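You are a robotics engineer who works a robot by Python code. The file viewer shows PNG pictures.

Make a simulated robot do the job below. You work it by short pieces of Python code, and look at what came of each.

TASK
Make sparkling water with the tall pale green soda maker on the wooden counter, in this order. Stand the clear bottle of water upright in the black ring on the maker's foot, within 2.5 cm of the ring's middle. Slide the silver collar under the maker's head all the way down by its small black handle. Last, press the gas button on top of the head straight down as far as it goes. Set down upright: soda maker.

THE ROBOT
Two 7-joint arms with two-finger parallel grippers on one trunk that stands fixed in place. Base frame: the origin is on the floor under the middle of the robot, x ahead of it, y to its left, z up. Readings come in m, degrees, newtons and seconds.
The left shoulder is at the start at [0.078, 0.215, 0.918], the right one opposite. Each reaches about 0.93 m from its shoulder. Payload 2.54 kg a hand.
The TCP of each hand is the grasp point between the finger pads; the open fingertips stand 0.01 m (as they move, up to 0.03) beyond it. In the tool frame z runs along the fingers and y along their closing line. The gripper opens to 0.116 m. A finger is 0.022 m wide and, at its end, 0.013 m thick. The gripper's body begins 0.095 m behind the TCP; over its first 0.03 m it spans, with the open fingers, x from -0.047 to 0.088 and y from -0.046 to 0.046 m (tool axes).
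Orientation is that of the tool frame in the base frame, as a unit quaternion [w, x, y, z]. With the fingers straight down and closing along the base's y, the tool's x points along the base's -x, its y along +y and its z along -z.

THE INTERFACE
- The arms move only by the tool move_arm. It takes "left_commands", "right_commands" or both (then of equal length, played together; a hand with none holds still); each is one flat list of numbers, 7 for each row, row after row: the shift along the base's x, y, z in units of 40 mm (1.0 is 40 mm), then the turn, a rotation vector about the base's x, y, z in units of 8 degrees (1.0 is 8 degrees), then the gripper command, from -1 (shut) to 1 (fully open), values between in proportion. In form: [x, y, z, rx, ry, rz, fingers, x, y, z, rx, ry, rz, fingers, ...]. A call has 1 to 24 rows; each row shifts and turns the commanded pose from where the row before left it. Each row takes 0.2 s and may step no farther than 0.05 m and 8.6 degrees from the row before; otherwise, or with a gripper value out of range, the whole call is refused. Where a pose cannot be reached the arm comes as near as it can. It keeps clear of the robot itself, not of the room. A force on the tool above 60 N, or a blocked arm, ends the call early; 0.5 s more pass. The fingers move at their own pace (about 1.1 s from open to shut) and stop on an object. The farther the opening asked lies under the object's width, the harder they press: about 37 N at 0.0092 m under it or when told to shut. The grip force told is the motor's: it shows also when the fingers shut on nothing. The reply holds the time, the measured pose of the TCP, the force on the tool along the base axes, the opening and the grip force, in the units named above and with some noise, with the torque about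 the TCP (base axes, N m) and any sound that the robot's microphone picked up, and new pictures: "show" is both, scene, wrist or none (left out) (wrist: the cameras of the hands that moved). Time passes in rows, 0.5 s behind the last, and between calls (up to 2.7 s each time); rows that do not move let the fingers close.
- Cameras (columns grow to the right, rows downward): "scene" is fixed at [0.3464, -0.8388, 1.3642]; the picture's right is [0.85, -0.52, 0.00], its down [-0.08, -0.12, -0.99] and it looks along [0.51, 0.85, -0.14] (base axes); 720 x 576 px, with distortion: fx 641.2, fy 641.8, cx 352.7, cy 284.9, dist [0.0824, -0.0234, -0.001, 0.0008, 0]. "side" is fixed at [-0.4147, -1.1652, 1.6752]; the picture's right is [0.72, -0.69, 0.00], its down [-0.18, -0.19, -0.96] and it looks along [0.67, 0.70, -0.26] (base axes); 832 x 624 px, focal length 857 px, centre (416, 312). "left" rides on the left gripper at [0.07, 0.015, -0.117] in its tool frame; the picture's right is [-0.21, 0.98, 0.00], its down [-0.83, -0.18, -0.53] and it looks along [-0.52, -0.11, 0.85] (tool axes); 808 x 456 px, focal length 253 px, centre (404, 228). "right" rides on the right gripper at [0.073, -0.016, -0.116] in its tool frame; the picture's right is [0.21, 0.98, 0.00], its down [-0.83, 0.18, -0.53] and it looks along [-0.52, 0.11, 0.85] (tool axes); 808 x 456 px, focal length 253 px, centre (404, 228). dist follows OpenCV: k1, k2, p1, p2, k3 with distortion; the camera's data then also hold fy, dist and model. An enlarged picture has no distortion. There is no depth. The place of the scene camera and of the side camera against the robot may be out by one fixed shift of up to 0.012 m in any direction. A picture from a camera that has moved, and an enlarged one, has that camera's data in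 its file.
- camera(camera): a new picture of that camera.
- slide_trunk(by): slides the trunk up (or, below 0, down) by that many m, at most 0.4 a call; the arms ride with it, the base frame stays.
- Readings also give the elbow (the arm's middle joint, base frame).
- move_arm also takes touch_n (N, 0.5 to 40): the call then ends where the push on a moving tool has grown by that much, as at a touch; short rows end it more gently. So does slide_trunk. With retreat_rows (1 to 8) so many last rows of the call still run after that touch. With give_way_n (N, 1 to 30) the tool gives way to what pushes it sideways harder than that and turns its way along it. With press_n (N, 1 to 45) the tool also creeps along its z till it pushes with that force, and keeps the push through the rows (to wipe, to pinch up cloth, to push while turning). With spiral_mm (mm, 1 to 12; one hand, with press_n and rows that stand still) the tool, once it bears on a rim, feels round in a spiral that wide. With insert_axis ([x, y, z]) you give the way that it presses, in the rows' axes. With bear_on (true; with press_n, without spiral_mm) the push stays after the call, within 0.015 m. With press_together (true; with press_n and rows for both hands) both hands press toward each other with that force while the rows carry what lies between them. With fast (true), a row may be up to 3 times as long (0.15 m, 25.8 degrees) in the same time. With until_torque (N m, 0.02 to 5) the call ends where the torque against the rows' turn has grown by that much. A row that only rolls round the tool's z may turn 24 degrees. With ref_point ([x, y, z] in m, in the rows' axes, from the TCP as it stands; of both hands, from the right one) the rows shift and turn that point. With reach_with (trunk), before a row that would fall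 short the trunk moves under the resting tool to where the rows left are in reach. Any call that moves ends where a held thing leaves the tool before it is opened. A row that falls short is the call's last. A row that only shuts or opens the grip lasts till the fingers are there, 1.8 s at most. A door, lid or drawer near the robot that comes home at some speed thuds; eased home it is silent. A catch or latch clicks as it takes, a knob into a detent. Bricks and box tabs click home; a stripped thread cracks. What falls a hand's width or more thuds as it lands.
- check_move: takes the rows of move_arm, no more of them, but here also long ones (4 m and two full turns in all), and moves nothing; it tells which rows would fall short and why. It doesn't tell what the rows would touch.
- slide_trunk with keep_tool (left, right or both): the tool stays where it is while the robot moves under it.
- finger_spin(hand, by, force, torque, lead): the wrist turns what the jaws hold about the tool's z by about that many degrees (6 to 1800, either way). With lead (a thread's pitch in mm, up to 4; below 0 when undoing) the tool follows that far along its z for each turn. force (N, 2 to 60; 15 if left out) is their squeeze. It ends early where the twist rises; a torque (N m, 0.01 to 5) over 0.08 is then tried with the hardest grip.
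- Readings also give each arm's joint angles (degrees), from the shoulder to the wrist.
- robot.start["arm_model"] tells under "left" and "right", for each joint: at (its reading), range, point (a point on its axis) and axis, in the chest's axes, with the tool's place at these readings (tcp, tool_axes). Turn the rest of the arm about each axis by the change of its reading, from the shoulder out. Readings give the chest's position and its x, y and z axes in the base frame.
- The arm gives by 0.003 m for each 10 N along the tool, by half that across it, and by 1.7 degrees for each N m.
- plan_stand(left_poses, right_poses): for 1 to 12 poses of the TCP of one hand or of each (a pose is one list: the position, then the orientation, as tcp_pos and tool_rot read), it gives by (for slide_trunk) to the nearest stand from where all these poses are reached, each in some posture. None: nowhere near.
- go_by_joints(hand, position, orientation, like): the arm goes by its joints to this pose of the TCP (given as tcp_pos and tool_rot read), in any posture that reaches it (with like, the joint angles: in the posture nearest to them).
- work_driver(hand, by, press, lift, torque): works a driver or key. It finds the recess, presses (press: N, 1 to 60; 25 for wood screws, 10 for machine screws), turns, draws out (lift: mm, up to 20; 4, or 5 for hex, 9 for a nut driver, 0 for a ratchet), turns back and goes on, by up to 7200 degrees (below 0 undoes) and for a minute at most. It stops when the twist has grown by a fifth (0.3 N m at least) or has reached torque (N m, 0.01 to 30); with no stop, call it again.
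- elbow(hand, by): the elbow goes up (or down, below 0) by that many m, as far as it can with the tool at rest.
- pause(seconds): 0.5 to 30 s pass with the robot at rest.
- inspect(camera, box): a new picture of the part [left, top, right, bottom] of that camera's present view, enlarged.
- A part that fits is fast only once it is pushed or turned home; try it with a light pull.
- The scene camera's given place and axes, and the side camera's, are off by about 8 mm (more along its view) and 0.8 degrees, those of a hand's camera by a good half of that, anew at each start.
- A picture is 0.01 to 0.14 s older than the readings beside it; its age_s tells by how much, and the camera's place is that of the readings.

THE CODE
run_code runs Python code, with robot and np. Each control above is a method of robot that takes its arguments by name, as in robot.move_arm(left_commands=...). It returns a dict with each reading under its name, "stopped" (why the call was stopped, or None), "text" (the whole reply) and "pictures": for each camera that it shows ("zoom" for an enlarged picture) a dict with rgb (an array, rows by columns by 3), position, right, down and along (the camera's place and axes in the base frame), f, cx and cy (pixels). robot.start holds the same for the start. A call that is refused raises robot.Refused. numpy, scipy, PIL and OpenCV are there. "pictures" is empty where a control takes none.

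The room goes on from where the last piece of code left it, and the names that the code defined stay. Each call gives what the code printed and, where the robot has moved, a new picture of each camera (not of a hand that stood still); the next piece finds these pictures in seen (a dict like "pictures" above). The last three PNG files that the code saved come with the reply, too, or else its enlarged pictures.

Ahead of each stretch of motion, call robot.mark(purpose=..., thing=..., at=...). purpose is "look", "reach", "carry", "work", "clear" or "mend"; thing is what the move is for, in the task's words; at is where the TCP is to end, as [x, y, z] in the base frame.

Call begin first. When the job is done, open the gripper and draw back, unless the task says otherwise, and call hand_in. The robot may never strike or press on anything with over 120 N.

Request:
begin()

```text
The code runs in /workdir/runs/start0.
clock: 0.0
left_tcp_pos: [0.3565, 0.2152, 1.1437]
left_tool_rot: [0.002, -0.001, 1.0, -0.002]
left_ft_force: [0.4, -0.1, -0.8]
left_wrist_torque: [-0.01, -0.01, 0.01]
left_finger_gap: 0.1158
left_gripper_force: 0.0
left_joint angles: [-4.4, 146.7, 47.6, 84.6, -28.2, 115.2, -141.5]
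left_elbow: [0.1121, 0.3958, 1.2175]
right_tcp_pos: [0.3552, -0.2145, 1.1251]
right_tool_rot: [0.0, 0.0, 1.0, 0.0]
right_ft_force: [-0.2, 0.3, 0.5]
right_wrist_torque: [-0.01, -0.01, 0.0]
right_finger_gap: 0.116
right_gripper_force: 0.0
right_joint angles: [-6.5, 143.5, 51.1, 88.6, -30.2, 114.1, -138.0]
right_elbow: [0.1221, -0.413, 1.2075]
trunk travel left (down, up): [-0.155, 0.134]
chest position: [0.0484, -0.0013, 0.9181]
chest axes: [[1.0, 0.0, 0.0], [0.0, 1.0, 0.0], [0.0, 0.0, 1.0]]
at 0 s; pictures: scene, right, left, side
```

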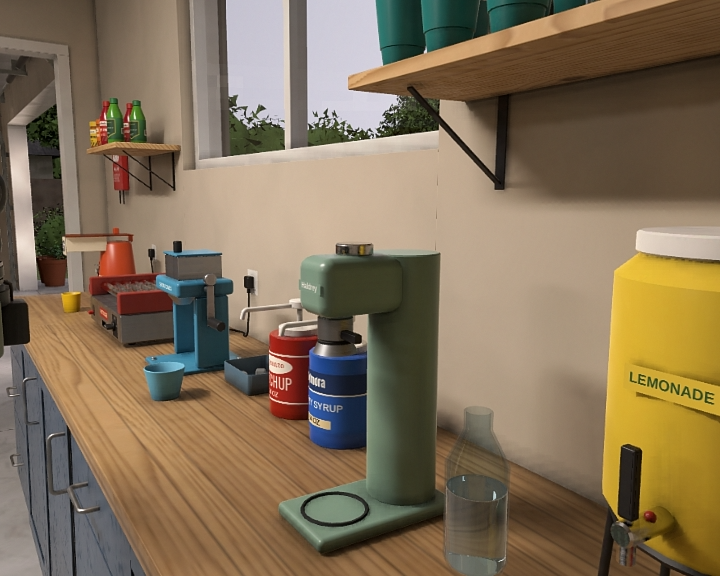

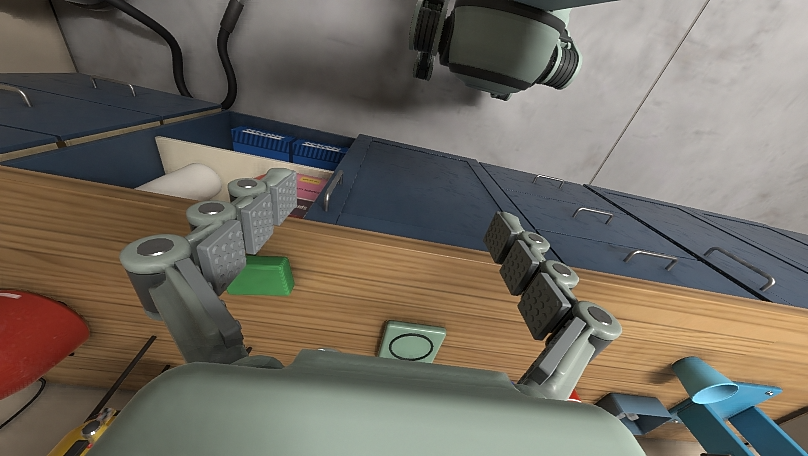

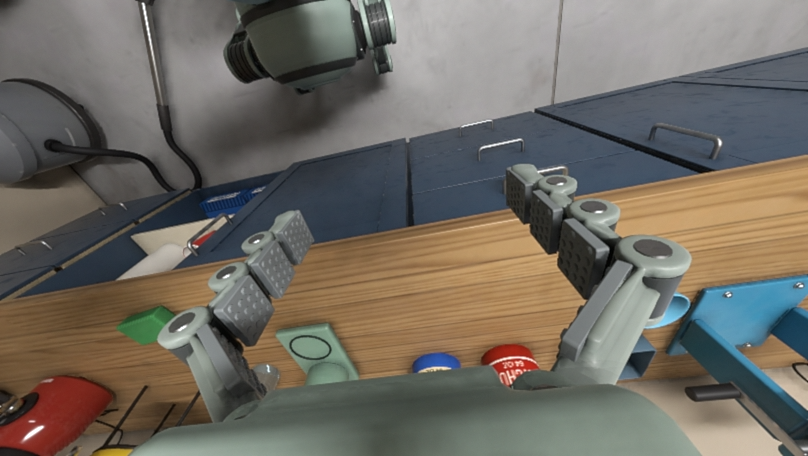

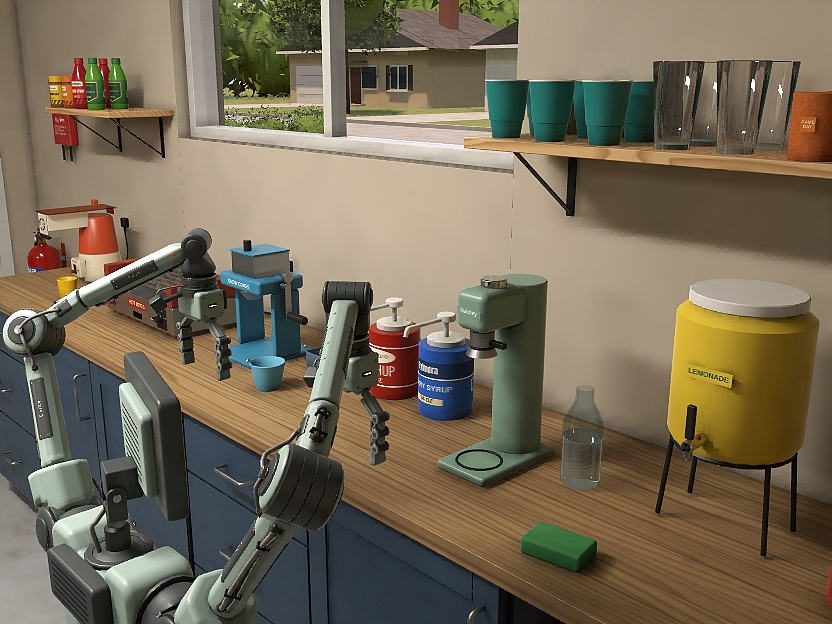

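```python
print(robot.start.keys())
for k,v in robot.start['pictures'].items():
    print(k,{a:b for a,b in v.items() if a!='rgb'})
print(robot.start['arm_model'])
from PIL import Image
Z={}
def zoom(cam,box,name):
    r=robot.inspect(camera=cam,box=box)
    p=r['pictures']['zoom']; Z[name]=p
    Image.fromarray(p['rgb']).save(name+'.png')
    print(name,p['rgb'].shape,{a:b for a,b in p.items() if a!='rgb'})
    return p
zoom('scene',[270,225,430,385],'s_head')
zoom('scene',[265,380,525,576],'s_foot')
zoom('side',[430,255,580,385],'d_head')
```

```text
dict_keys(['stopped', 'text', 'clock', 'left_tcp_pos', 'left_tool_rot', 'left_ft_force', 'left_wrist_torque', 'left_finger_gap', 'left_gripper_force', 'left_joint angles', 'left_elbow', 'right_tcp_pos', 'right_tool_rot', 'right_ft_force', 'right_wrist_torque', 'right_finger_gap', 'right_gripper_force', 'right_joint angles', 'right_elbow', 'trunk travel left (down, up)', 'chest position', 'chest axes', 'pictures', 'arm_model'])
scene {'position': array([ 0.3464, -0.8388,  1.3642]), 'right': array([ 0.8547, -0.5191,  0.    ]), 'down': array([-0.0751, -0.1237, -0.9895]), 'along': array([ 0.5137,  0.8457, -0.1447]), 'f': 641.2, 'cx': 352.7, 'cy': 284.9, 'fy': 641.8, 'dist': array([ 0.0824, -0.0234, -0.001 ,  0.0008,  0.    ]), 'model': 'radial', 'age_s': 0.049}
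right {'position': array([ 0.2817, -0.231 ,  1.24  ]), 'right': array([-0.2154,  0.9766,  0.    ]), 'down': array([0.8252, 0.182 , 0.5348]), 'along': array([ 0.5223,  0.1152, -0.845 ]), 'f': 252.9, 'cx': 404.0, 'cy': 228.0, 'age_s': 0.038}
left {'position': array([0.2839, 0.23  , 1.2604]), 'right': array([ 0.214 ,  0.9769, -0.0029]), 'down': array([ 0.8236, -0.1788,  0.5381]), 'along': array([ 0.5252, -0.1176, -0.8429]), 'f': 252.9, 'cx': 404.0, 'cy': 228.0, 'age_s': 0.045}
side {'position': array([-0.4147, -1.1652,  1.6752]), 'right': array([ 0.7232, -0.6907,  0.    ]), 'down': array([-0.1821, -0.1906, -0.9646]), 'along': array([ 0.6662,  0.6976, -0.2636]), 'f': 857.2, 'cx': 416.0, 'cy': 312.0, 'age_s': 0.019}
{'left': {'at': [-4.39, 146.68, 47.55, 84.57, -28.16, 115.16, -141.47], 'range': [[-66.0, 170.0], [-23.0, 147.0], [-147.0, 147.0], [2.0, 144.0], [-164.0, 164.0], [-115.0, 115.0], [-172.0, 172.0]], 'point': [[0.03, 0.1506, 0.0], [0.03, 0.215, 0.0], [0.0367, 0.2727, 0.0875], [0.0665, 0.3949, 0.2986], [0.1433, 0.3459, 0.3613], [0.3068, 0.216, 0.4607], [0.307, 0.2158, 0.4057]], 'axis': [[0.0, -1.0, 0.0], [0.9971, 0.0, -0.0766], [-0.064, -0.5493, -0.8331], [0.7073, 0.564, -0.4262], [-0.7069, 0.5619, -0.4297], [0.6223, 0.7828, -0.0001], [-0.0038, 0.0032, 1.0]], 'slides': [False, False, False, False, False, False, False], 'tcp': [0.3077, 0.2153, 0.2257], 'tool_axes': [[-1.0, -0.0007, -0.0038], [-0.0007, 1.0, -0.0032], [0.0038, -0.0032, -1.0]]}, 'right': {'at': [-6.51, 143.51, 51.1, 88.61, -30.2, 114.07, -138.0], 'range': [[-66.0, 170.0], [-23.0, 147.0], [-147.0, 147.0], [2.0, 144.0], [-164.0, 164.0], [-115.0, 115.0], [-172.0, 172.0]], 'point': [[0.03, -0.1506, 0.0], [0.03, -0.215, 0.0], [0.0396, -0.2774, 0.0839], [0.0755, -0.4106, 0.2873], [0.1508, -0.3564, 0.3475], [0.3076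, -0.2151, 0.4418], [0.3076, -0.2151, 0.3868]], 'axis': [[0.0, -1.0, 0.0], [-0.9935, 0.0, 0.1135], [0.0912, -0.5947, 0.7987], [-0.7308, 0.5049, 0.4594], [0.6785, 0.611, 0.4078], [-0.6693, 0.743, 0.0001], [-0.0001, 0.0, -1.0]], 'slides': [False, False, False, False, False, False, False], 'tcp': [0.3076, -0.2151, 0.2068], 'tool_axes': [[-1.0, -0.0002, 0.0001], [-0.0002, 1.0, 0.0], [-0.0001, 0.0, -1.0]]}}
s_head (579, 720, 3) {'position': array([ 0.3464, -0.8388,  1.3642]), 'right': array([ 0.8547, -0.5191,  0.    ]), 'down': array([-0.0751, -0.1237, -0.9895]), 'along': array([ 0.5137,  0.8457, -0.1447]), 'f': 2323.2, 'cx': 369.7, 'cy': 216.5, 'age_s': 0.049}
s_foot (579, 720, 3) {'position': array([ 0.3464, -0.8388,  1.3642]), 'right': array([ 0.8547, -0.5191,  0.    ]), 'down': array([-0.0751, -0.1237, -0.9895]), 'along': array([ 0.5137,  0.8457, -0.1447]), 'f': 1786.3, 'cx': 243.6, 'cy': -228.7, 'age_s': 0.049}
d_head (624, 832, 3) {'position': array([-0.4147, -1.1652,  1.6752]), 'right': array([ 0.7232, -0.6907,  0.    ]), 'down': array([-0.1821, -0.1906, -0.9646]), 'along': array([ 0.6662,  0.6976, -0.2636]), 'f': 4114.6, 'cx': -11.2, 'cy': 273.6, 'age_s': 0.019}
at 0 s; pictures: s_head.png, s_foot.png, d_head.png
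```

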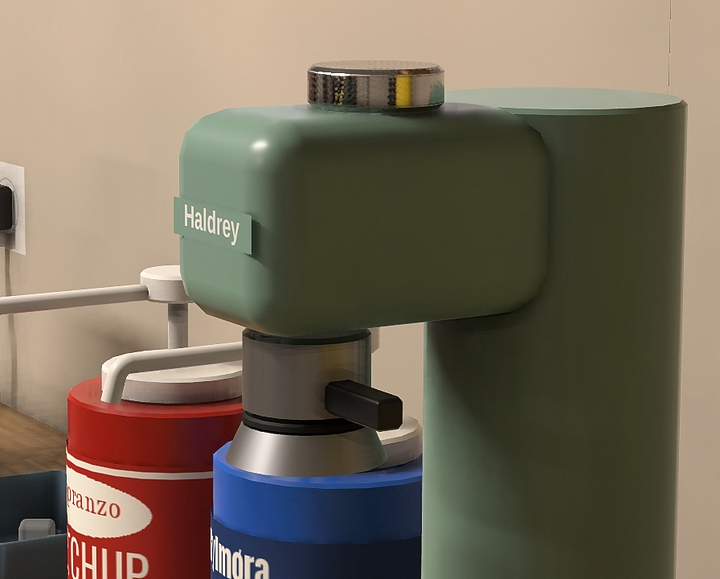

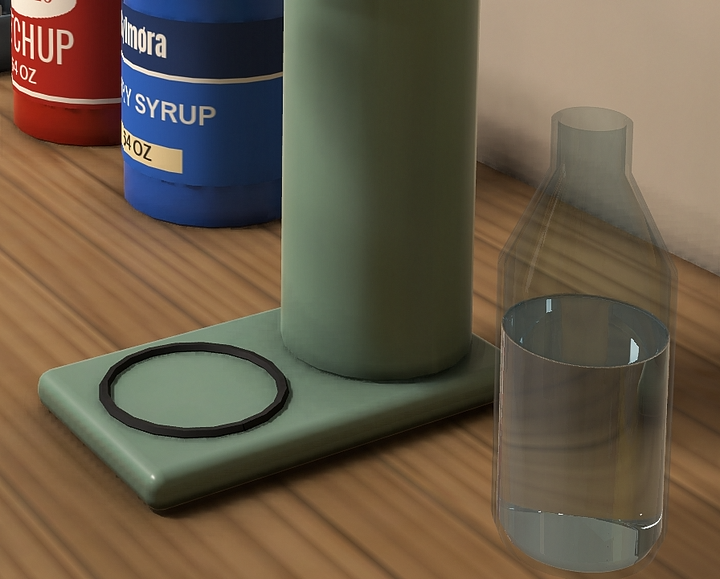

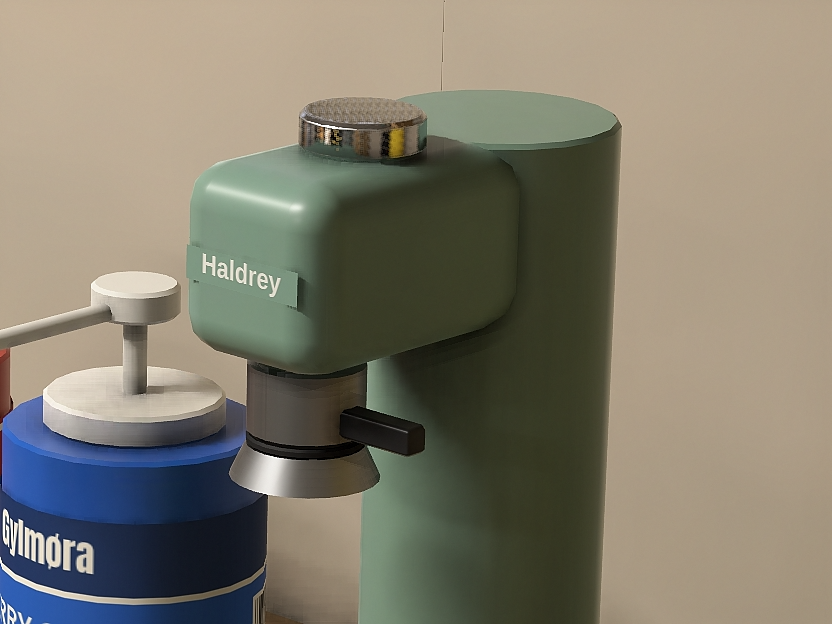

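```python
zoom('side',[425,370,625,520],'d_foot')
zoom('right',[350,300,470,380],'r_foot')
zoom('left',[230,305,380,405],'l_foot')
```

```text
d_foot (624, 832, 3) {'position': array([-0.4147, -1.1652,  1.6752]), 'right': array([ 0.7232, -0.6907,  0.    ]), 'down': array([-0.1821, -0.1906, -0.9646]), 'along': array([ 0.6662,  0.6976, -0.2636]), 'f': 3566.0, 'cx': -37.4, 'cy': -241.3, 'age_s': 0.019}
r_foot (456, 808, 3) {'position': array([ 0.2817, -0.231 ,  1.24  ]), 'right': array([-0.2154,  0.9766,  0.    ]), 'down': array([0.8252, 0.182 , 0.5348]), 'along': array([ 0.5223,  0.1152, -0.845 ]), 'f': 1441.8, 'cx': 369.8, 'cy': -410.4, 'age_s': 0.038}
l_foot (456, 808, 3) {'position': array([0.2839, 0.23  , 1.2604]), 'right': array([ 0.214 ,  0.9769, -0.0029]), 'down': array([ 0.8236, -0.1788,  0.5381]), 'along': array([ 0.5252, -0.1176, -0.8429]), 'f': 1153.4, 'cx': 855.4, 'cy': -351.1, 'age_s': 0.045}
at 0 s; pictures: d_foot.png, r_foot.png, l_foot.png
```

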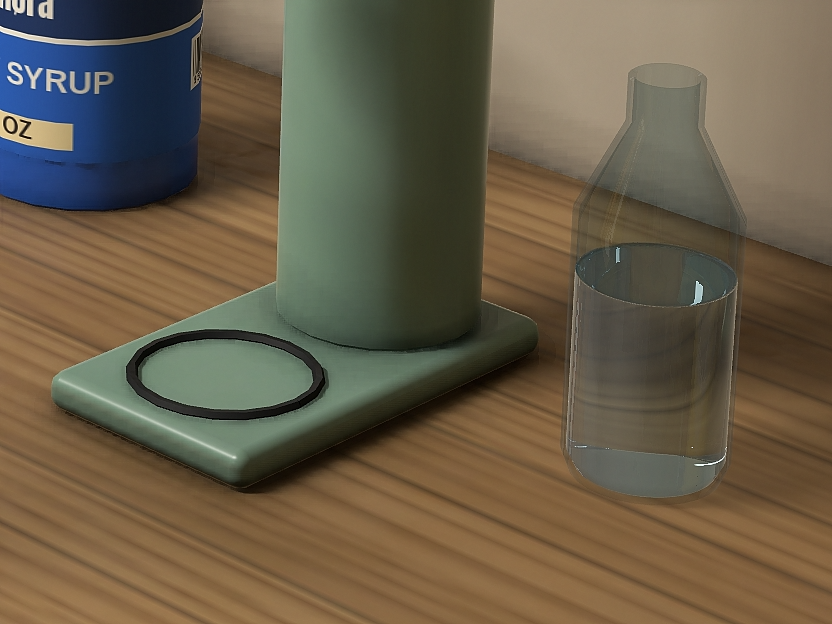

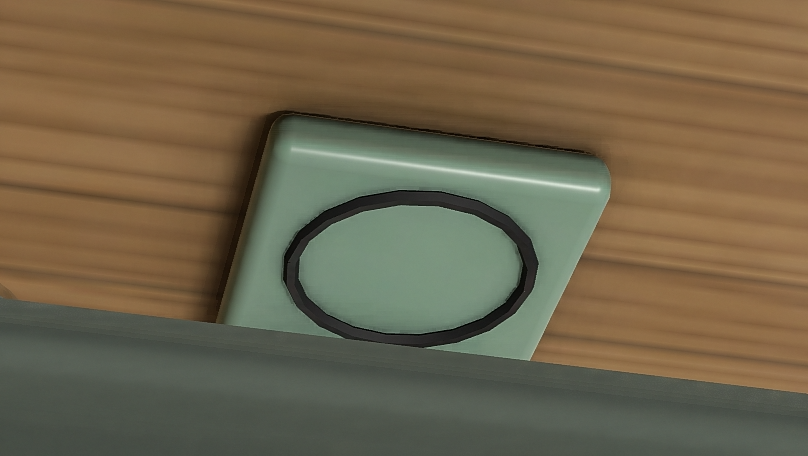

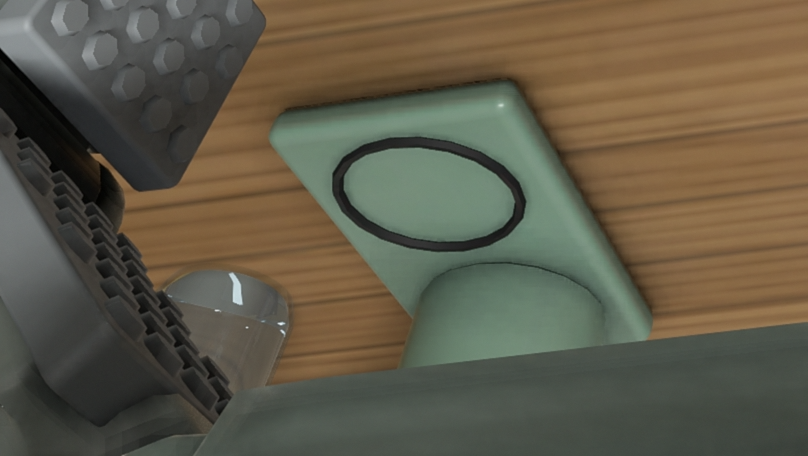

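```python
np.set_printoptions(precision=4,suppress=True)
def ray(p,u,v):
    if 'dist' in p:
        import cv2
        K=np.array([[p['f'],0,p['cx']],[0,p['fy'],p['cy']],[0,0,1.]])
        x,y=cv2.undistortPoints(np.array([[[u,v]]],float),K,np.array(p['dist']))[0,0]
    else:
        x=(u-p['cx'])/p['f']; y=(v-p['cy'])/p['f']
    d=np.array(p['along'])+x*np.array(p['right'])+y*np.array(p['down'])
    return np.array(p['position']),d/np.linalg.norm(d)
def tri(obs):
    A=np.zeros((3,3));b=np.zeros(3);R=[]
    for n,u,v in obs:
        o,d=ray(Z[n],u,v);R.append((o,d))
        M=np.eye(3)-np.outer(d,d);A+=M;b+=M@o
    X=np.linalg.solve(A,b)
    return X,np.array([np.linalg.norm(np.cross(X-o,d)) for o,d in R])
def proj(p,X):
    q=np.array(X)-p['position'];z=q@p['along']
    return np.array([p['cx']+p['f']*(q@p['right'])/z,p['cy']+p['f']*(q@p['down'])/z])
def onz(n,u,v,z):
    o,d=ray(Z[n],u,v);return o+d*(z-o[2])/d[2]
ring=[('s_foot',195,388),('d_foot',226,373),('r_foot',410,268),('l_foot',429,193)]
print('ring',tri(ring),tri(ring[:2]),tri(ring[2:]))
print('FR corner',tri([('s_foot',155,508),('d_foot',243,488),('r_foot',278,113),('l_foot',278,112)]))
print('FL corner',tri([('s_foot',40,400),('d_foot',53,402),('r_foot',600,155),('l_foot',512,81)]))
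print('bottle top',tri([('s_foot',592,119),('d_foot',667,76)]))
print('water',tri([('s_foot',586,333),('d_foot',656,274)]))
print('bottle bottom',tri([('s_foot',577,535),('d_foot',647,468)]))
print('button',tri([('s_head',376,68),('d_head',363,112)]))
print('handle end',tri([('s_head',391,415),('d_head',416,441)]))
print('handle root top',tri([('s_head',337,382),('d_head',352,409)]))
print('collar bottom',tri([('s_head',306,461),('d_head',304,476)]))
print('col top',tri([('s_head',555,100),('d_head',507,119)]))
```

```text
ring (array([ 0.7708, -0.102 ,  0.9233]), array([0.0049, 0.0099, 0.007 , 0.0067])) (array([ 0.751 , -0.1266,  0.944 ]), array([0.0033, 0.0033])) (array([ 0.7809, -0.105 ,  0.9114]), array([0.0009, 0.0009]))
FR corner (array([ 0.7144, -0.1638,  0.9063]), array([0.0052, 0.0087, 0.0063, 0.0066]))
FL corner (array([ 0.7142, -0.041 ,  0.9059]), array([0.0061, 0.0094, 0.0087, 0.0063]))
bottle top (array([ 0.8441, -0.301 ,  1.1163]), array([0.0039, 0.0039]))
water (array([ 0.838 , -0.3063,  1.025 ]), array([0.0034, 0.0034]))
bottle bottom (array([ 0.8317, -0.3113,  0.9356]), array([0.0014, 0.0014]))
button (array([ 0.794 , -0.1117,  1.3   ]), array([0.006, 0.006]))
handle end (array([ 0.7601, -0.1745,  1.1853]), array([0.0047, 0.0047]))
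handle root top (array([ 0.7566, -0.144 ,  1.1919]), array([0.0051, 0.0051]))
collar bottom (array([ 0.7581, -0.1186,  1.1576]), array([0.0052, 0.0052]))
col top (array([ 0.8657, -0.126 ,  1.2868]), array([0.0073, 0.0073]))
at 0 s; pictures: none, as the robot has not moved
```

```python
zoom('side',[320,320,420,470],'d_rh')
zoom('side',[150,270,260,390],'d_lh')
zoom('scene',[0,240,120,380],'s_lh')
s=robot.start
for h in ['left','right']:
    print(h,proj(Z['d_'+h[0]+'h'],s[h+'_tcp_pos']),proj(Z['s_lh'],s[h+'_tcp_pos']))
```

```text
d_rh (624, 832, 3) {'position': array([-0.4147, -1.1652,  1.6752]), 'right': array([ 0.7232, -0.6907,  0.    ]), 'down': array([-0.1821, -0.1906, -0.9646]), 'along': array([ 0.6662,  0.6976, -0.2636]), 'f': 3566.0, 'cx': 607.4, 'cy': -33.3, 'age_s': 0.019}
d_lh (624, 832, 3) {'position': array([-0.4147, -1.1652,  1.6752]), 'right': array([ 0.7232, -0.6907,  0.    ]), 'down': array([-0.1821, -0.1906, -0.9646]), 'along': array([ 0.6662,  0.6976, -0.2636]), 'f': 4457.5, 'cx': 1513.2, 'cy': 218.4, 'age_s': 0.019}
s_lh (579, 720, 3) {'position': array([ 0.3464, -0.8388,  1.3642]), 'right': array([ 0.8547, -0.5191,  0.    ]), 'down': array([-0.0751, -0.1237, -0.9895]), 'along': array([ 0.5137,  0.8457, -0.1447]), 'f': 2679.8, 'cx': 1506.8, 'cy': 185.3, 'age_s': 0.049}
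left [422.2602 519.3038] [-47.4571 436.5401]
right [337.8644 531.4424] [ 10.9178 935.2555]
at 0 s; pictures: d_rh.png, d_lh.png, s_lh.png
```

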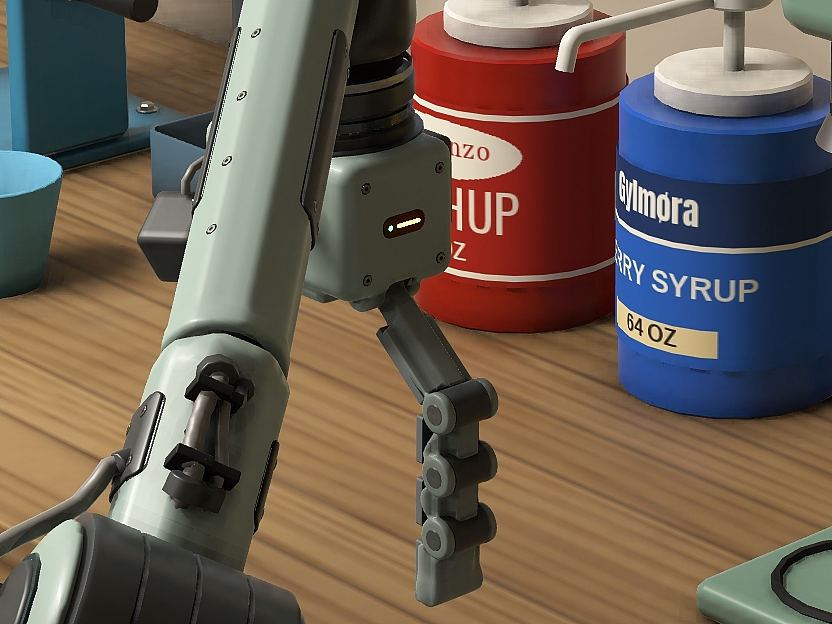

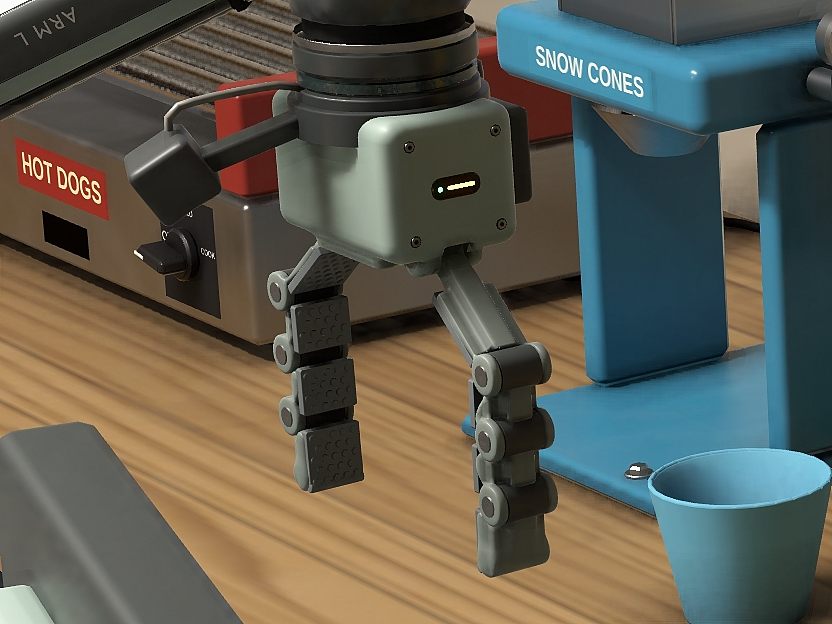

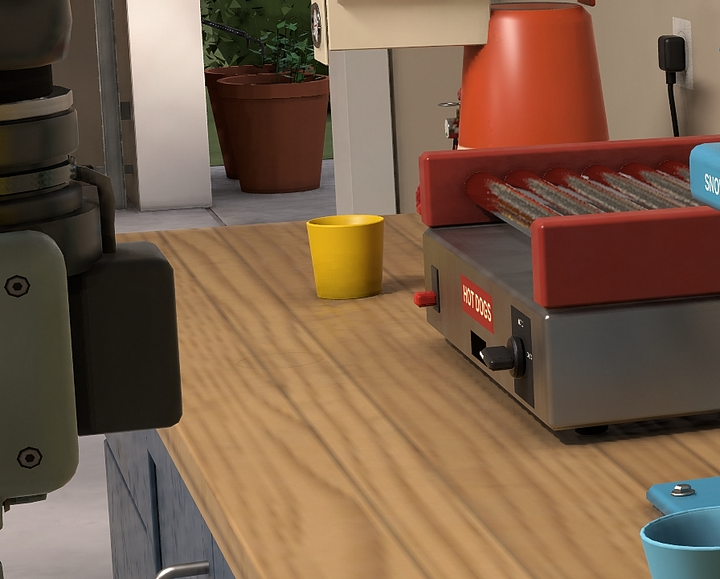

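```python
zoom('side',[500,500,620,590],'d_sp')
zoom('right',[210,235,330,315],'r_sp')
zoom('left',[90,285,210,365],'l_sp')
```

```text
d_sp (624, 832, 3) {'position': array([-0.4147, -1.1652,  1.6752]), 'right': array([ 0.7232, -0.6907,  0.    ]), 'down': array([-0.1821, -0.1906, -0.9646]), 'along': array([ 0.6662,  0.6976, -0.2636]), 'f': 5943.3, 'cx': -582.4, 'cy': -1303.5, 'age_s': 0.019}
r_sp (456, 808, 3) {'position': array([ 0.2817, -0.231 ,  1.24  ]), 'right': array([-0.2154,  0.9766,  0.    ]), 'down': array([0.8252, 0.182 , 0.5348]), 'along': array([ 0.5223,  0.1152, -0.845 ]), 'f': 1441.8, 'cx': 1167.8, 'cy': -39.9, 'age_s': 0.038}
l_sp (456, 808, 3) {'position': array([0.2839, 0.23  , 1.2604]), 'right': array([ 0.214 ,  0.9769, -0.0029]), 'down': array([ 0.8236, -0.1788,  0.5381]), 'along': array([ 0.5252, -0.1176, -0.8429]), 'f': 1441.8, 'cx': 1851.8, 'cy': -324.9, 'age_s': 0.045}
at 0 s; pictures: d_sp.png, r_sp.png, l_sp.png
```

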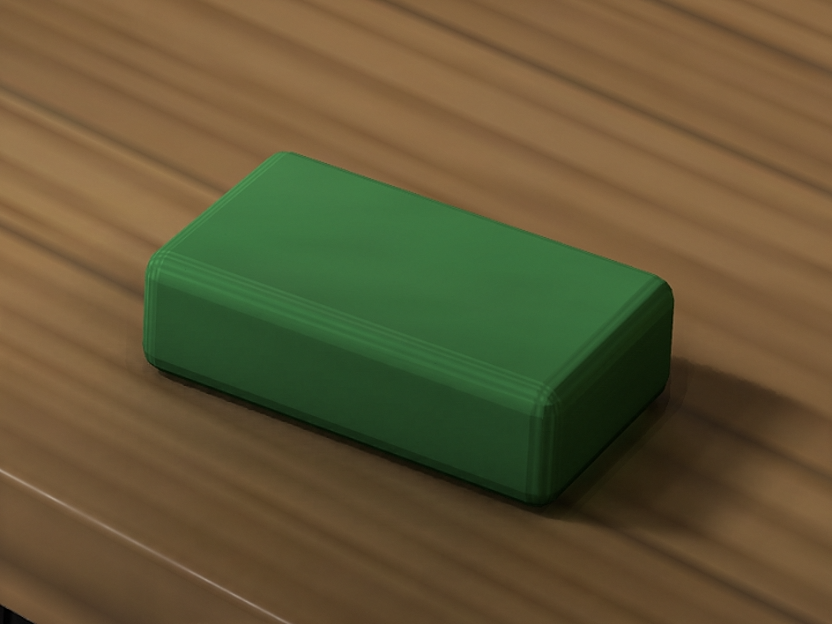

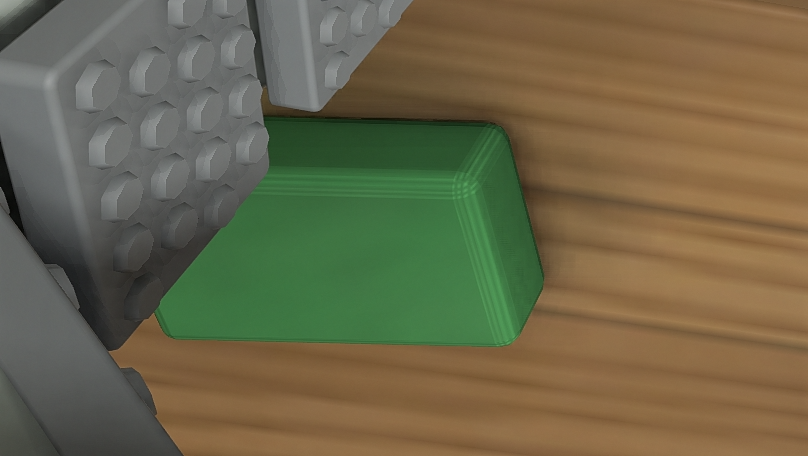

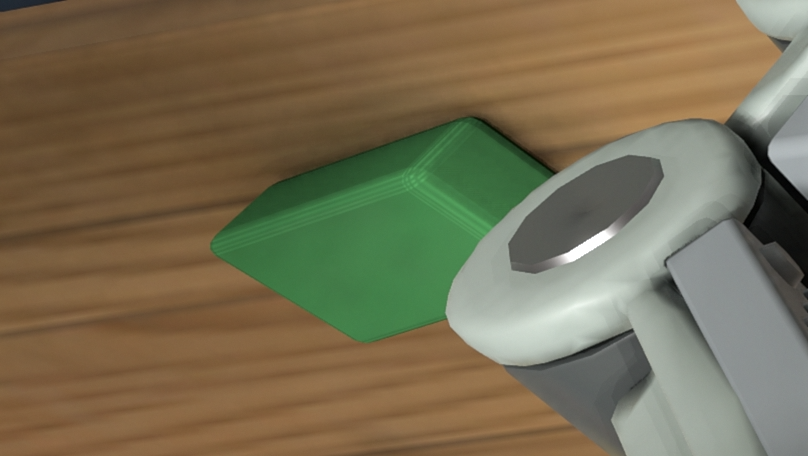

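```python
zoom('scene',[130,335,250,415],'s_cup')
zoom('right',[660,340,800,430],'r_cup')
zoom('left',[640,260,808,370],'l_cup')
```

```text
s_cup (579, 720, 3) {'position': array([ 0.3464, -0.8388,  1.3642]), 'right': array([ 0.8547, -0.5191,  0.    ]), 'down': array([-0.0751, -0.1237, -0.9895]), 'along': array([ 0.5137,  0.8457, -0.1447]), 'f': 3896.7, 'cx': 1341.6, 'cy': -255.0, 'age_s': 0.049}
r_cup (456, 808, 3) {'position': array([ 0.2817, -0.231 ,  1.24  ]), 'right': array([-0.2154,  0.9766,  0.    ]), 'down': array([0.8252, 0.182 , 0.5348]), 'along': array([ 0.5223,  0.1152, -0.845 ]), 'f': 1281.6, 'cx': -1238.9, 'cy': -567.5, 'age_s': 0.038}
l_cup (456, 808, 3) {'position': array([0.2839, 0.23  , 1.2604]), 'right': array([ 0.214 ,  0.9769, -0.0029]), 'down': array([ 0.8236, -0.1788,  0.5381]), 'along': array([ 0.5252, -0.1176, -0.8429]), 'f': 1048.6, 'cx': -866.8, 'cy': -132.7, 'age_s': 0.045}
at 0 s; pictures: s_cup.png, r_cup.png, l_cup.png
```

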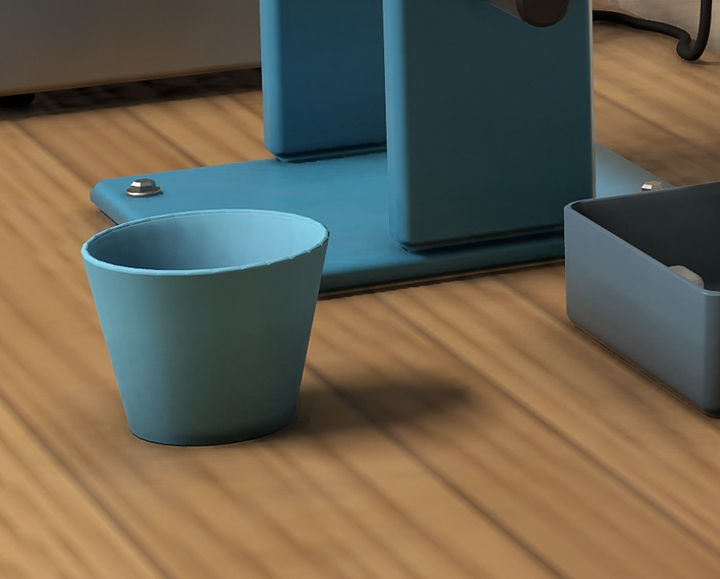

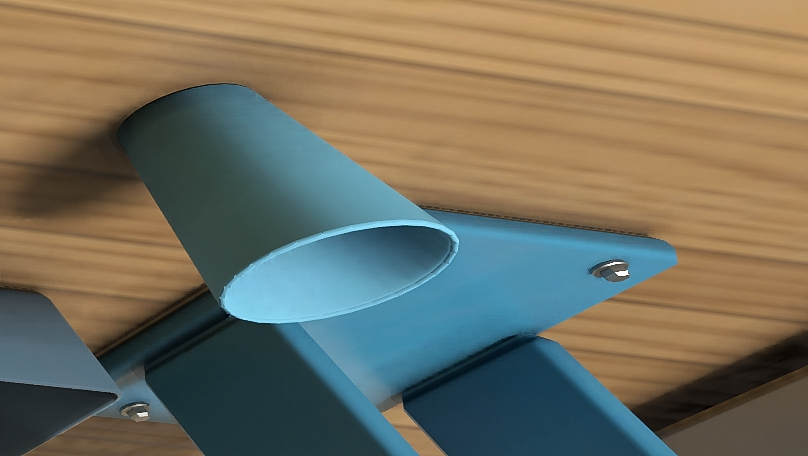

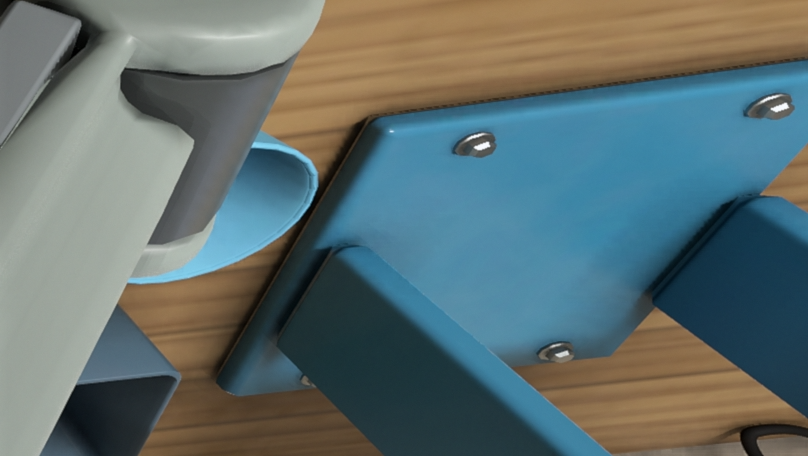

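```python
from scipy.optimize import least_squares
from scipy.spatial.transform import Rotation as Rot
def Rq(q): return Rot.from_quat([q[1],q[2],q[3],q[0]])
s=robot.start
LT=np.array(s['left_tcp_pos']);RT=np.array(s['right_tcp_pos'])
LR=Rq(s['left_tool_rot']);RR=Rq(s['right_tool_rot'])
# name: observations
OBS={
'ring':ring,
'FR':[('s_foot',155,508),('d_foot',243,488),('r_foot',278,113),('l_foot',283,111)],
'FL':[('s_foot',41,402),('d_foot',54,404),('r_foot',598,154),('l_foot',512,81)],
'btop':[('s_foot',592,119),('d_foot',667,76)],
'water':[('s_foot',586,333),('d_foot',656,274)],
'button':[('s_head',376,68),('d_head',363,112)],
'hend':[('s_head',391,415),('d_head',416,441)],
'cbot':[('s_head',306,459),('d_head',304,476)],
'ctop':[('s_head',555,100),('d_head',507,119)],
'label_tr':[('s_head',251,216),('d_head',297,273)],
'label_bl':[('s_head',175,233),('d_head',187,279)],
'sp1':[('d_sp',155,260),('r_sp',466,184),('l_sp',413,180)],
'sp2':[('d_sp',283,154),('r_sp',508,343),('l_sp',366,341)],
'sp3':[('d_sp',545,395),('l_sp',214,245)],
'sp4':[('d_sp',668,285),('r_sp',170,335)],
'bolt':[('s_cup',144,183),('r_cup',617,272),('l_cup',778,107),('d_lh',638,466)],
'bolt2':[('s_cup',654,184),('r_cup',139,414),('d_rh',147,105)],
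'cup':[('s_cup',205,242),('r_cup',339,271),('d_lh',742,478)],
'box':[('s_cup',566,206),('r_cup',118,397),('l_cup',180,376),('d_rh',152,127)],
}
KNOWN=[('d_lh',338,486,LT+LR.apply([0,0.058,0.01])),('d_lh',520,570,LT+LR.apply([0,-0.071,0.01])),('d_rh',456,597,RT+RR.apply([0,-0.071,0.01]))]
cams='sdrl'
def corr(p,c):
    R=Rot.from_rotvec(c[3:]);q=dict(p)
    q['position']=p['position']+c[:3]
    for k in('right','down','along'):q[k]=R.apply(p[k])
    return q
names=list(OBS)
X0=np.array([tri(OBS[n])[0] for n in names])
def res(x):
    C=x[:24].reshape(4,6);P=dict(zip(names,x[24:].reshape(-1,3)))
    r=[]
    for i,c in enumerate(cams):
        sp,sr=(0.008,np.radians(0.5)) if c in 'sd' else (0.003,np.radians(0.3))
        r+=list(C[i,:3]/sp)+list(C[i,3:]/sr)
    def e(n,u,v,X,sig):
        p=corr(Z[n],C[cams.index(n[0])]);dist=(X-p['position'])@p['along']
        return list((proj(p,X)-[u,v])/p['f']*dist/sig)
    for k in names:
        for n,u,v in OBS[k]: r+=e(n,u,v,P[k],0.002 if k in('FR','FL') else 0.001)
    for n,u,v,X in KNOWN: r+=e(n,u,v,X,0.0015)
    r+=list((P['btop']-P['water'])[:2]/0.001)+list((P['ring']-P['cbot'])[:2]/0.001)
    r+=[(P['FR'][2]-P['FL'][2])/0.001,(P['sp1'][2]-P['sp2'][2])/0.001,(P['sp1'][2]-P['sp3'][2])/0.001,(P['bolt'][2]-P['bolt2'][2])/0.001]
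    return np.array(r)
sol=least_squares(res,np.r_[np.zeros(24),X0.ravel()],x_scale=0.01)
C=sol.x[:24].reshape(4,6);P=dict(zip(names,sol.x[24:].reshape(-1,3)))
print(sol.cost,len(sol.fun));print(np.c_[C[:,:3],np.degrees(C[:,3:])])
cov=np.linalg.inv(sol.jac.T@sol.jac);sd=np.sqrt(np.diag(cov))[24:].reshape(-1,3)
for n,d in zip(names,sd):print(n,P[n],d)
print(np.round(sol.fun[24:],1))
```

```text
1353.4260127102816 142
[[ 0.0275 -0.0073 -0.0186  1.0538 -0.5052  3.0331]
 [ 0.0526  0.0193 -0.0213  0.253   0.5348  1.1795]
 [-0.0174 -0.0037  0.0087  0.1401 -0.7788  0.1453]
 [ 0.0316 -0.0286 -0.029  -1.0385 -0.7841 -2.0193]]
ring [ 0.7422 -0.1111  0.941 ] [0.0028 0.0022 0.0023]
FR [ 0.6935 -0.1683  0.9219] [0.0029 0.0024 0.0024]
FL [ 0.6886 -0.0529  0.9227] [0.0029 0.0025 0.0024]
btop [ 0.8499 -0.2704  1.1036] [0.0051 0.0042 0.003 ]
water [ 0.8497 -0.2702  1.0092] [0.0051 0.0042 0.0034]
button [ 0.7674 -0.1182  1.2952] [0.0045 0.0044 0.0021]
hend [ 0.747  -0.1661  1.1801] [0.0042 0.0042 0.0023]
cbot [ 0.7425 -0.1117  1.1543] [0.0028 0.0023 0.0019]
ctop [ 0.8348 -0.1318  1.2828] [0.005  0.0046 0.0022]
label_tr [ 0.7065 -0.1421  1.2484] [0.004  0.0041 0.002 ]
label_bl [ 0.7008 -0.0906  1.237 ] [0.0039 0.0041 0.002 ]
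sp1 [ 0.5792 -0.3593  0.9456] [0.0026 0.0021 0.0022]
sp2 [ 0.613  -0.3637  0.963 ] [0.0027 0.0022 0.0022]
sp3 [ 0.5978 -0.4521  0.942 ] [0.0028 0.0024 0.0023]
sp4 [ 0.6463 -0.4521  0.9515] [0.003  0.0024 0.0024]
bolt [0.6546 0.6065 1.0028] [0.0048 0.008  0.0035]
bolt2 [0.8256 0.5605 0.9967] [0.0059 0.0075 0.0036]
cup [0.6417 0.4528 1.0202] [0.0043 0.0066 0.0031]
box [0.7681 0.4779 1.0117] [0.0046 0.0053 0.003 ]
[  0.8   0.2   0.6   0.3   2.   -3.   -0.8   3.2   0.5  -0.4   0.5  -0.3
   2.   -0.5  -1.6   0.9   2.   -0.7   0.5   0.3   1.3  -1.   -0.6  -1.7
  -0.3   1.5  -0.1  -1.5  -0.2   0.7   0.4  -0.7   0.1  -0.1  -0.1   0.1
  -0.    0.1   0.   -0.1   0.5   0.   -1.1  -0.    0.4  -0.8  -0.4   0.8
   0.1  -0.1  -0.    0.1   0.1  -0.1  -0.    0.1   0.8  -1.    8.    5.8
 -10.3   4.1  -2.9  -2.5 -14.2  -3.5  12.9 -11.6  -2.    0.9  -1.    4.
   0.5  -0.9   0.2  -0.9   4.4   2.5  -8.    1.8  -4.8  -2.6 -19.2 -11.7
  -5.   -1.7   3.8   3.3   8.3   2.7   1.5  -0.8   5.   -1.1   5.1   4.7
  -3.2  -0.5   1.6  -2.7   2.8   5.    5.8   5.9   1.4   0.1   2.    0.6
   3.1   3.6   0.2  -0.3  -0.3   0.6  -0.8 -17.4   3.6   6.1]
at 0 s; pictures: none, as the robot has not moved
```

```python
OBS['sp2']=[('d_sp',283,154),('r_sp',508,343)]
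OBS['sp4']=[('d_sp',668,285),('r_sp',170,335),('l_sp',366,341)]
X0=np.array([tri(OBS[n])[0] for n in names])
sol=least_squares(res,np.r_[np.zeros(24),X0.ravel()],x_scale=0.01,loss='soft_l1',f_scale=2)
C=sol.x[:24].reshape(4,6);P=dict(zip(names,sol.x[24:].reshape(-1,3)))
print(sol.cost,len(sol.fun));print(np.c_[C[:,:3],np.degrees(C[:,3:])])
cov=np.linalg.inv(sol.jac.T@sol.jac);sd=np.sqrt(np.diag(cov))[24:].reshape(-1,3)
i=24
for n,d in zip(names,sd):
    k=2*len(OBS[n]);print(n,P[n],d,np.round(sol.fun[i:i+k],1));i+=k
print(np.round(sol.fun[i:],1))
```

```text
178.46029041145934 142
[[ 0.0042 -0.008  -0.0063  0.2161 -0.3898 -0.0037]
 [ 0.0118 -0.0019 -0.004  -0.0816  0.288   0.2892]
 [-0.0018  0.0005  0.0048  0.2423 -0.1655  0.0233]
 [ 0.0085 -0.0038 -0.0037 -0.4312 -0.2951 -0.4649]]
ring [ 0.7739 -0.105   0.923 ] [0.0034 0.0025 0.0027] [-0.4  0.2  0.1  0.3 -0.4 -0.3  0.4  1. ]
FR [ 0.7191 -0.1656  0.9045] [0.0034 0.0026 0.0028] [ 0.4  0.2 -0.2 -0.2  0.4 -0.1 -0.3  0.2]
FL [ 0.7178 -0.0442  0.9045] [0.0035 0.0028 0.0028] [ 0.5 -0.4  0.3 -0.   0.4  0.1 -0.4 -0.9]
btop [ 0.878  -0.2772  1.0966] [0.0061 0.0048 0.0035] [ 0.   0.8 -0.  -0.8]
water [ 0.8781 -0.2772  0.9978] [0.0061 0.0048 0.0041] [-0.2 -0.3  0.2  0.3]
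button [ 0.8025 -0.1078  1.2932] [0.0053 0.0049 0.0023] [ 0. -0. -0.  0.]
hend [ 0.7754 -0.1631  1.1747] [0.005  0.0046 0.0026] [-0.1  0.2  0.1 -0.2]
cbot [ 0.774  -0.1052  1.1466] [0.0034 0.0026 0.0022] [ 0.1  0.1 -0.3 -0.1]
ctop [ 0.8757 -0.1213  1.2799] [0.0061 0.0053 0.0026] [ 0.4 -0.7 -0.4  0.7]
label_tr [ 0.7341 -0.1361  1.2455] [0.0047 0.0045 0.0023] [-0.  0.  0. -0.]
label_bl [ 0.7329 -0.0786  1.2321] [0.0046 0.0046 0.0022] [-0.1  0.3  0.1 -0.3]
sp1 [ 0.5937 -0.3661  0.9311] [0.003  0.0024 0.0026] [-0.2 -0.  -0.2  1.1 -0.2 -0.8]
sp2 [ 0.6559 -0.3555  0.9311] [0.0034 0.0025 0.0027] [ 0.2 -0.2  0.1 -0.3]
sp3 [ 0.6109 -0.4669  0.9315] [0.0033 0.0027 0.0027] [-0.2  0.6  0.1  0.4]
sp4 [ 0.6733 -0.457   0.9316] [0.0034 0.0026 0.0028] [ 0.1 -0.7 -0.4 -0.6  0.3 -0.1]
bolt [0.763  0.828  0.9335] [0.0078 0.0145 0.0058] [  0.2   1.6  -1.2   0.6  -0.5  -0.5 -56.9 -22.4]
bolt2 [0.9554 0.7255 0.9325] [0.0094 0.0124 0.0057] [-1.  -0.2  0.3  0.3  1.4  0. ]
cup [0.7181 0.5593 0.9782] [0.0059 0.0088 0.0042] [ 0.2 -0.2  0.3  0.7 -0.   1.7]
box [0.8751 0.61   0.9607] [0.0069 0.0085 0.0044] [ 0.5 -1.4  1.2 -1.8 -0.   0.8  0.8  1.5]
[ 0.  -0.2  0.8 -0.1  0.3  0.4 -0.1  0.  -0.2  0.2 -0.  -0.  -0.4  0.9]
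at 0 s; pictures: none, as the robot has not moved
```

```python
OBS['bolt']=OBS['bolt'][:3]
OBS['bolt3']=[('l_cup',483,146),('d_lh',638,466)]
names=list(OBS)
X0=np.array([tri(OBS[n])[0] for n in names])
sol=least_squares(res,np.r_[np.zeros(24),X0.ravel()],x_scale=0.01,loss='soft_l1',f_scale=2)
C=sol.x[:24].reshape(4,6);P=dict(zip(names,sol.x[24:].reshape(-1,3)))
print(sol.cost,len(sol.fun));print(np.c_[C[:,:3],np.degrees(C[:,3:])])
cov=np.linalg.inv(sol.jac.T@sol.jac);sd=np.sqrt(np.diag(cov))[24:].reshape(-1,3)
i=24
for n,d in zip(names,sd):
    k=2*len(OBS[n]);print(n,P[n],d,np.round(sol.fun[i:i+k],1));i+=k
def cz(n): return corr(Z[n],C[cams.index(n[0])])
def width(n,u1,u2,X):
    p=cz(n);a=np.arctan((u1-p['cx'])/p['f']);b=np.arctan((u2-p['cx'])/p['f'])
    q=X-p['position'];return abs(a-b)*np.hypot(q@p['along'],q@p['right'])
print('bottle d',width('d_foot',568,743,P['water']),width('s_foot',496,676,P['water']),'neck',width('d_foot',627,707,P['btop']))
print('ring out',width('d_foot',125,328,P['ring']),'in',width('d_foot',138,314,P['ring']))
print('flare',width('d_head',229,380,P['cbot']),'collar',width('d_head',247,366,P['cbot']),'button',width('d_head',299,427,P['button']),'col',width('d_head',390,622,P['ctop']))
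def zat(n,v,xy):
    p=cz(n);zs=np.linspace(0.85,1.35,1001);vs=np.array([proj(p,[xy[0],xy[1],z])[1] for z in zs]);return zs[np.argmin(abs(vs-v))]
print('shoulder',zat('d_foot',213,P['btop']),zat('s_foot',267,P['btop']),'neck',zat('d_foot',122,P['btop']),'bottom',zat('d_foot',470,P['btop']))
```

```text
17.027936968398528 144
[[-0.0001 -0.007  -0.0045  0.0868 -0.373  -0.5187]
 [ 0.0055 -0.0038 -0.0007 -0.1737  0.2509  0.1487]
 [ 0.0013  0.0012  0.0046  0.2688  0.0035 -0.0142]
 [ 0.0052 -0.0024  0.0001 -0.1383 -0.2241 -0.099 ]]
ring [ 0.7791 -0.1034  0.9198] [0.0031 0.0024 0.0026] [-0.5  0.3  0.2  0.5 -0.1  0.   0.3  1. ]
FR [ 0.7234 -0.1646  0.9013] [0.0032 0.0025 0.0026] [ 0.4  0.4 -0.2 -0.1  0.5 -0.1 -0.3  0.2]
FL [ 0.7226 -0.0424  0.9013] [0.0032 0.0026 0.0026] [ 0.3 -0.3  0.3  0.   0.5  0.2 -0.4 -0.7]
btop [ 0.8829 -0.2772  1.0951] [0.0061 0.0048 0.0034] [ 0.1  0.6  0.  -0.6]
water [ 0.883  -0.2773  0.9956] [0.0061 0.0048 0.0041] [-0.2 -0.6  0.1  0.6]
button [ 0.8087 -0.1049  1.2926] [0.0052 0.0048 0.0023] [-0.  0.  0. -0.]
hend [ 0.7803 -0.1616  1.1735] [0.0049 0.0046 0.0025] [-0.1  0.2  0.  -0.2]
cbot [ 0.7792 -0.1035  1.1452] [0.0032 0.0025 0.0021] [-0.   0.1 -0.1 -0.1]
ctop [ 0.8832 -0.118   1.279 ] [0.006  0.0052 0.0025] [ 0.4 -0.6 -0.4  0.7]
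label_tr [ 0.7388 -0.134   1.2448] [0.0046 0.0045 0.0022] [-0.   0.1  0.  -0.1]
label_bl [ 0.7384 -0.0756  1.231 ] [0.0045 0.0046 0.0022] [-0.1  0.3  0.1 -0.4]
sp1 [ 0.5967 -0.3661  0.9286] [0.0028 0.0023 0.0024] [-0.2  0.  -0.3  0.8 -0.  -0.7]
sp2 [ 0.6594 -0.3555  0.9286] [0.0031 0.0024 0.0025] [ 0.1 -0.2  0.  -0.2]
sp3 [ 0.6143 -0.4673  0.9288] [0.0031 0.0025 0.0025] [-0.3  0.6  0.1  0.5]
sp4 [ 0.6774 -0.4575  0.9286] [0.0032 0.0025 0.0027] [ 0.1 -0.5 -0.2 -0.5  0.2 -0.1]
bolt [0.7856 0.873  0.9197] [0.0075 0.0133 0.0055] [-0.4  0.9 -0.2  0.8  0.2 -0. ]
bolt2 [0.981  0.7583 0.9196] [0.0089 0.0114 0.0054] [-0.3  0.3 -0.1 -0.3  0.1 -1. ]
cup [0.7323 0.579  0.9704] [0.0057 0.0084 0.004 ] [-0.1 -0.2 -0.5  1.  -0.8  0.7]
box [0.8954 0.6348 0.9511] [0.0065 0.0077 0.0041] [ 1.1 -1.7  1.3 -1.4 -0.5 -0.3  0.3  0.1]
bolt3 [0.7818 0.7509 0.9231] [0.0083 0.012  0.0059] [ 0.   0.4 -0.2  0.3]
bottle d 0.08006950567530088 0.08005773208977864 neck 0.03599562356663838
ring out 0.09848339889049505 in 0.08539194826792314
flare 0.06126904163022539 collar 0.04828327665764589 button 0.05122865333067588 col 0.09494486316453568
shoulder 1.0270000000000001 1.0265 neck 1.072 bottom 0.896
at 0 s; pictures: none, as the robot has not moved
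```

```python
def onzc(n,u,v,z):
    o,d=ray(cz(n) if isinstance(n,str) else n,u,v);return o+d*(z-o[2])/d[2]
pd=corr(robot.start['pictures']['side'],C[1])
for uv in [(657,513),(763,555),(793,530),(690,492),(500,583),(340,497)]: print(uv,onzc(pd,*uv,0.899))
def ori(pitch,yaw=0,roll=0):
    # pitch: fingers below the horizontal; camera side down at roll 0
    base=Rot.from_matrix(np.array([[0,0,1],[0,1,0],[-1,0,0]],float))
    return Rot.from_euler('z',yaw,degrees=True)*Rot.from_euler('y',pitch,degrees=True)*base*Rot.from_euler('z',roll,degrees=True)
def quat(R):
    q=R.as_quat();return [float(q[3]),float(q[0]),float(q[1]),float(q[2])]
print(ori(90).as_matrix(),ori(20).as_matrix())
poses=[[0.885,-0.277,0.99]+quat(ori(20)),[0.78,-0.104,1.01]+quat(ori(20)),[0.77,-0.16,1.19]+quat(ori(20,30)),[0.80,-0.105,1.32]+quat(ori(30,8))]
r=robot.plan_stand(right_poses=poses);print(r['text'])
from scipy.spatial.transform import Slerp
def rows_from(ps,Rs,gs):
    out=[]
    for i in range(1,len(ps)):
        out+=list((np.array(ps[i])-ps[i-1])/0.04)+list(np.degrees((Rs[i]*Rs[i-1].inv()).as_rotvec())/8)+[gs[i]]
    return [float(x) for x in out]
ps=[RT,[0.76,-0.277,1.03],[0.885,-0.277,0.99],[0.885,-0.277,1.02],[0.78,-0.104,1.02],[0.68,-0.104,1.05],[0.77,-0.16,1.19],[0.7,-0.16,1.33],[0.80,-0.105,1.32]]
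Rs=[RR,ori(20),ori(20),ori(20),ori(20),ori(20),ori(20,30),ori(30,8),ori(30,8)]
r=robot.check_move(right_commands=rows_from(ps,Rs,[1]*9));print(r['text'])
```

```text
(657, 513) [ 0.8814 -0.4491  0.899 ]
(763, 555) [ 0.8839 -0.6474  0.899 ]
(793, 530) [ 1.001  -0.6467  0.899 ]
(690, 492) [ 0.9993 -0.4489  0.899 ]
(500, 583) [ 0.5046 -0.3984  0.899 ]
(340, 497) [ 0.5004 -0.0008  0.899 ]
[[-1.  0.  0.]
 [ 0.  1.  0.]
 [-0.  0. -1.]] [[-0.342   0.      0.9397]
 [ 0.      1.      0.    ]
 [-0.9397  0.     -0.342 ]]
by: None
right hand would fall short: row 4, 6, 7, 8 (row 4: joint 1, 2 at its end (1 is at the shoulder); short by 0.047 m and 0.0 degrees; the last pose is in reach with the trunk moved by 0.1 m; with reach_with the robot looks for a place from which the rows are in reach)
at 0 s; pictures: scene, side
```

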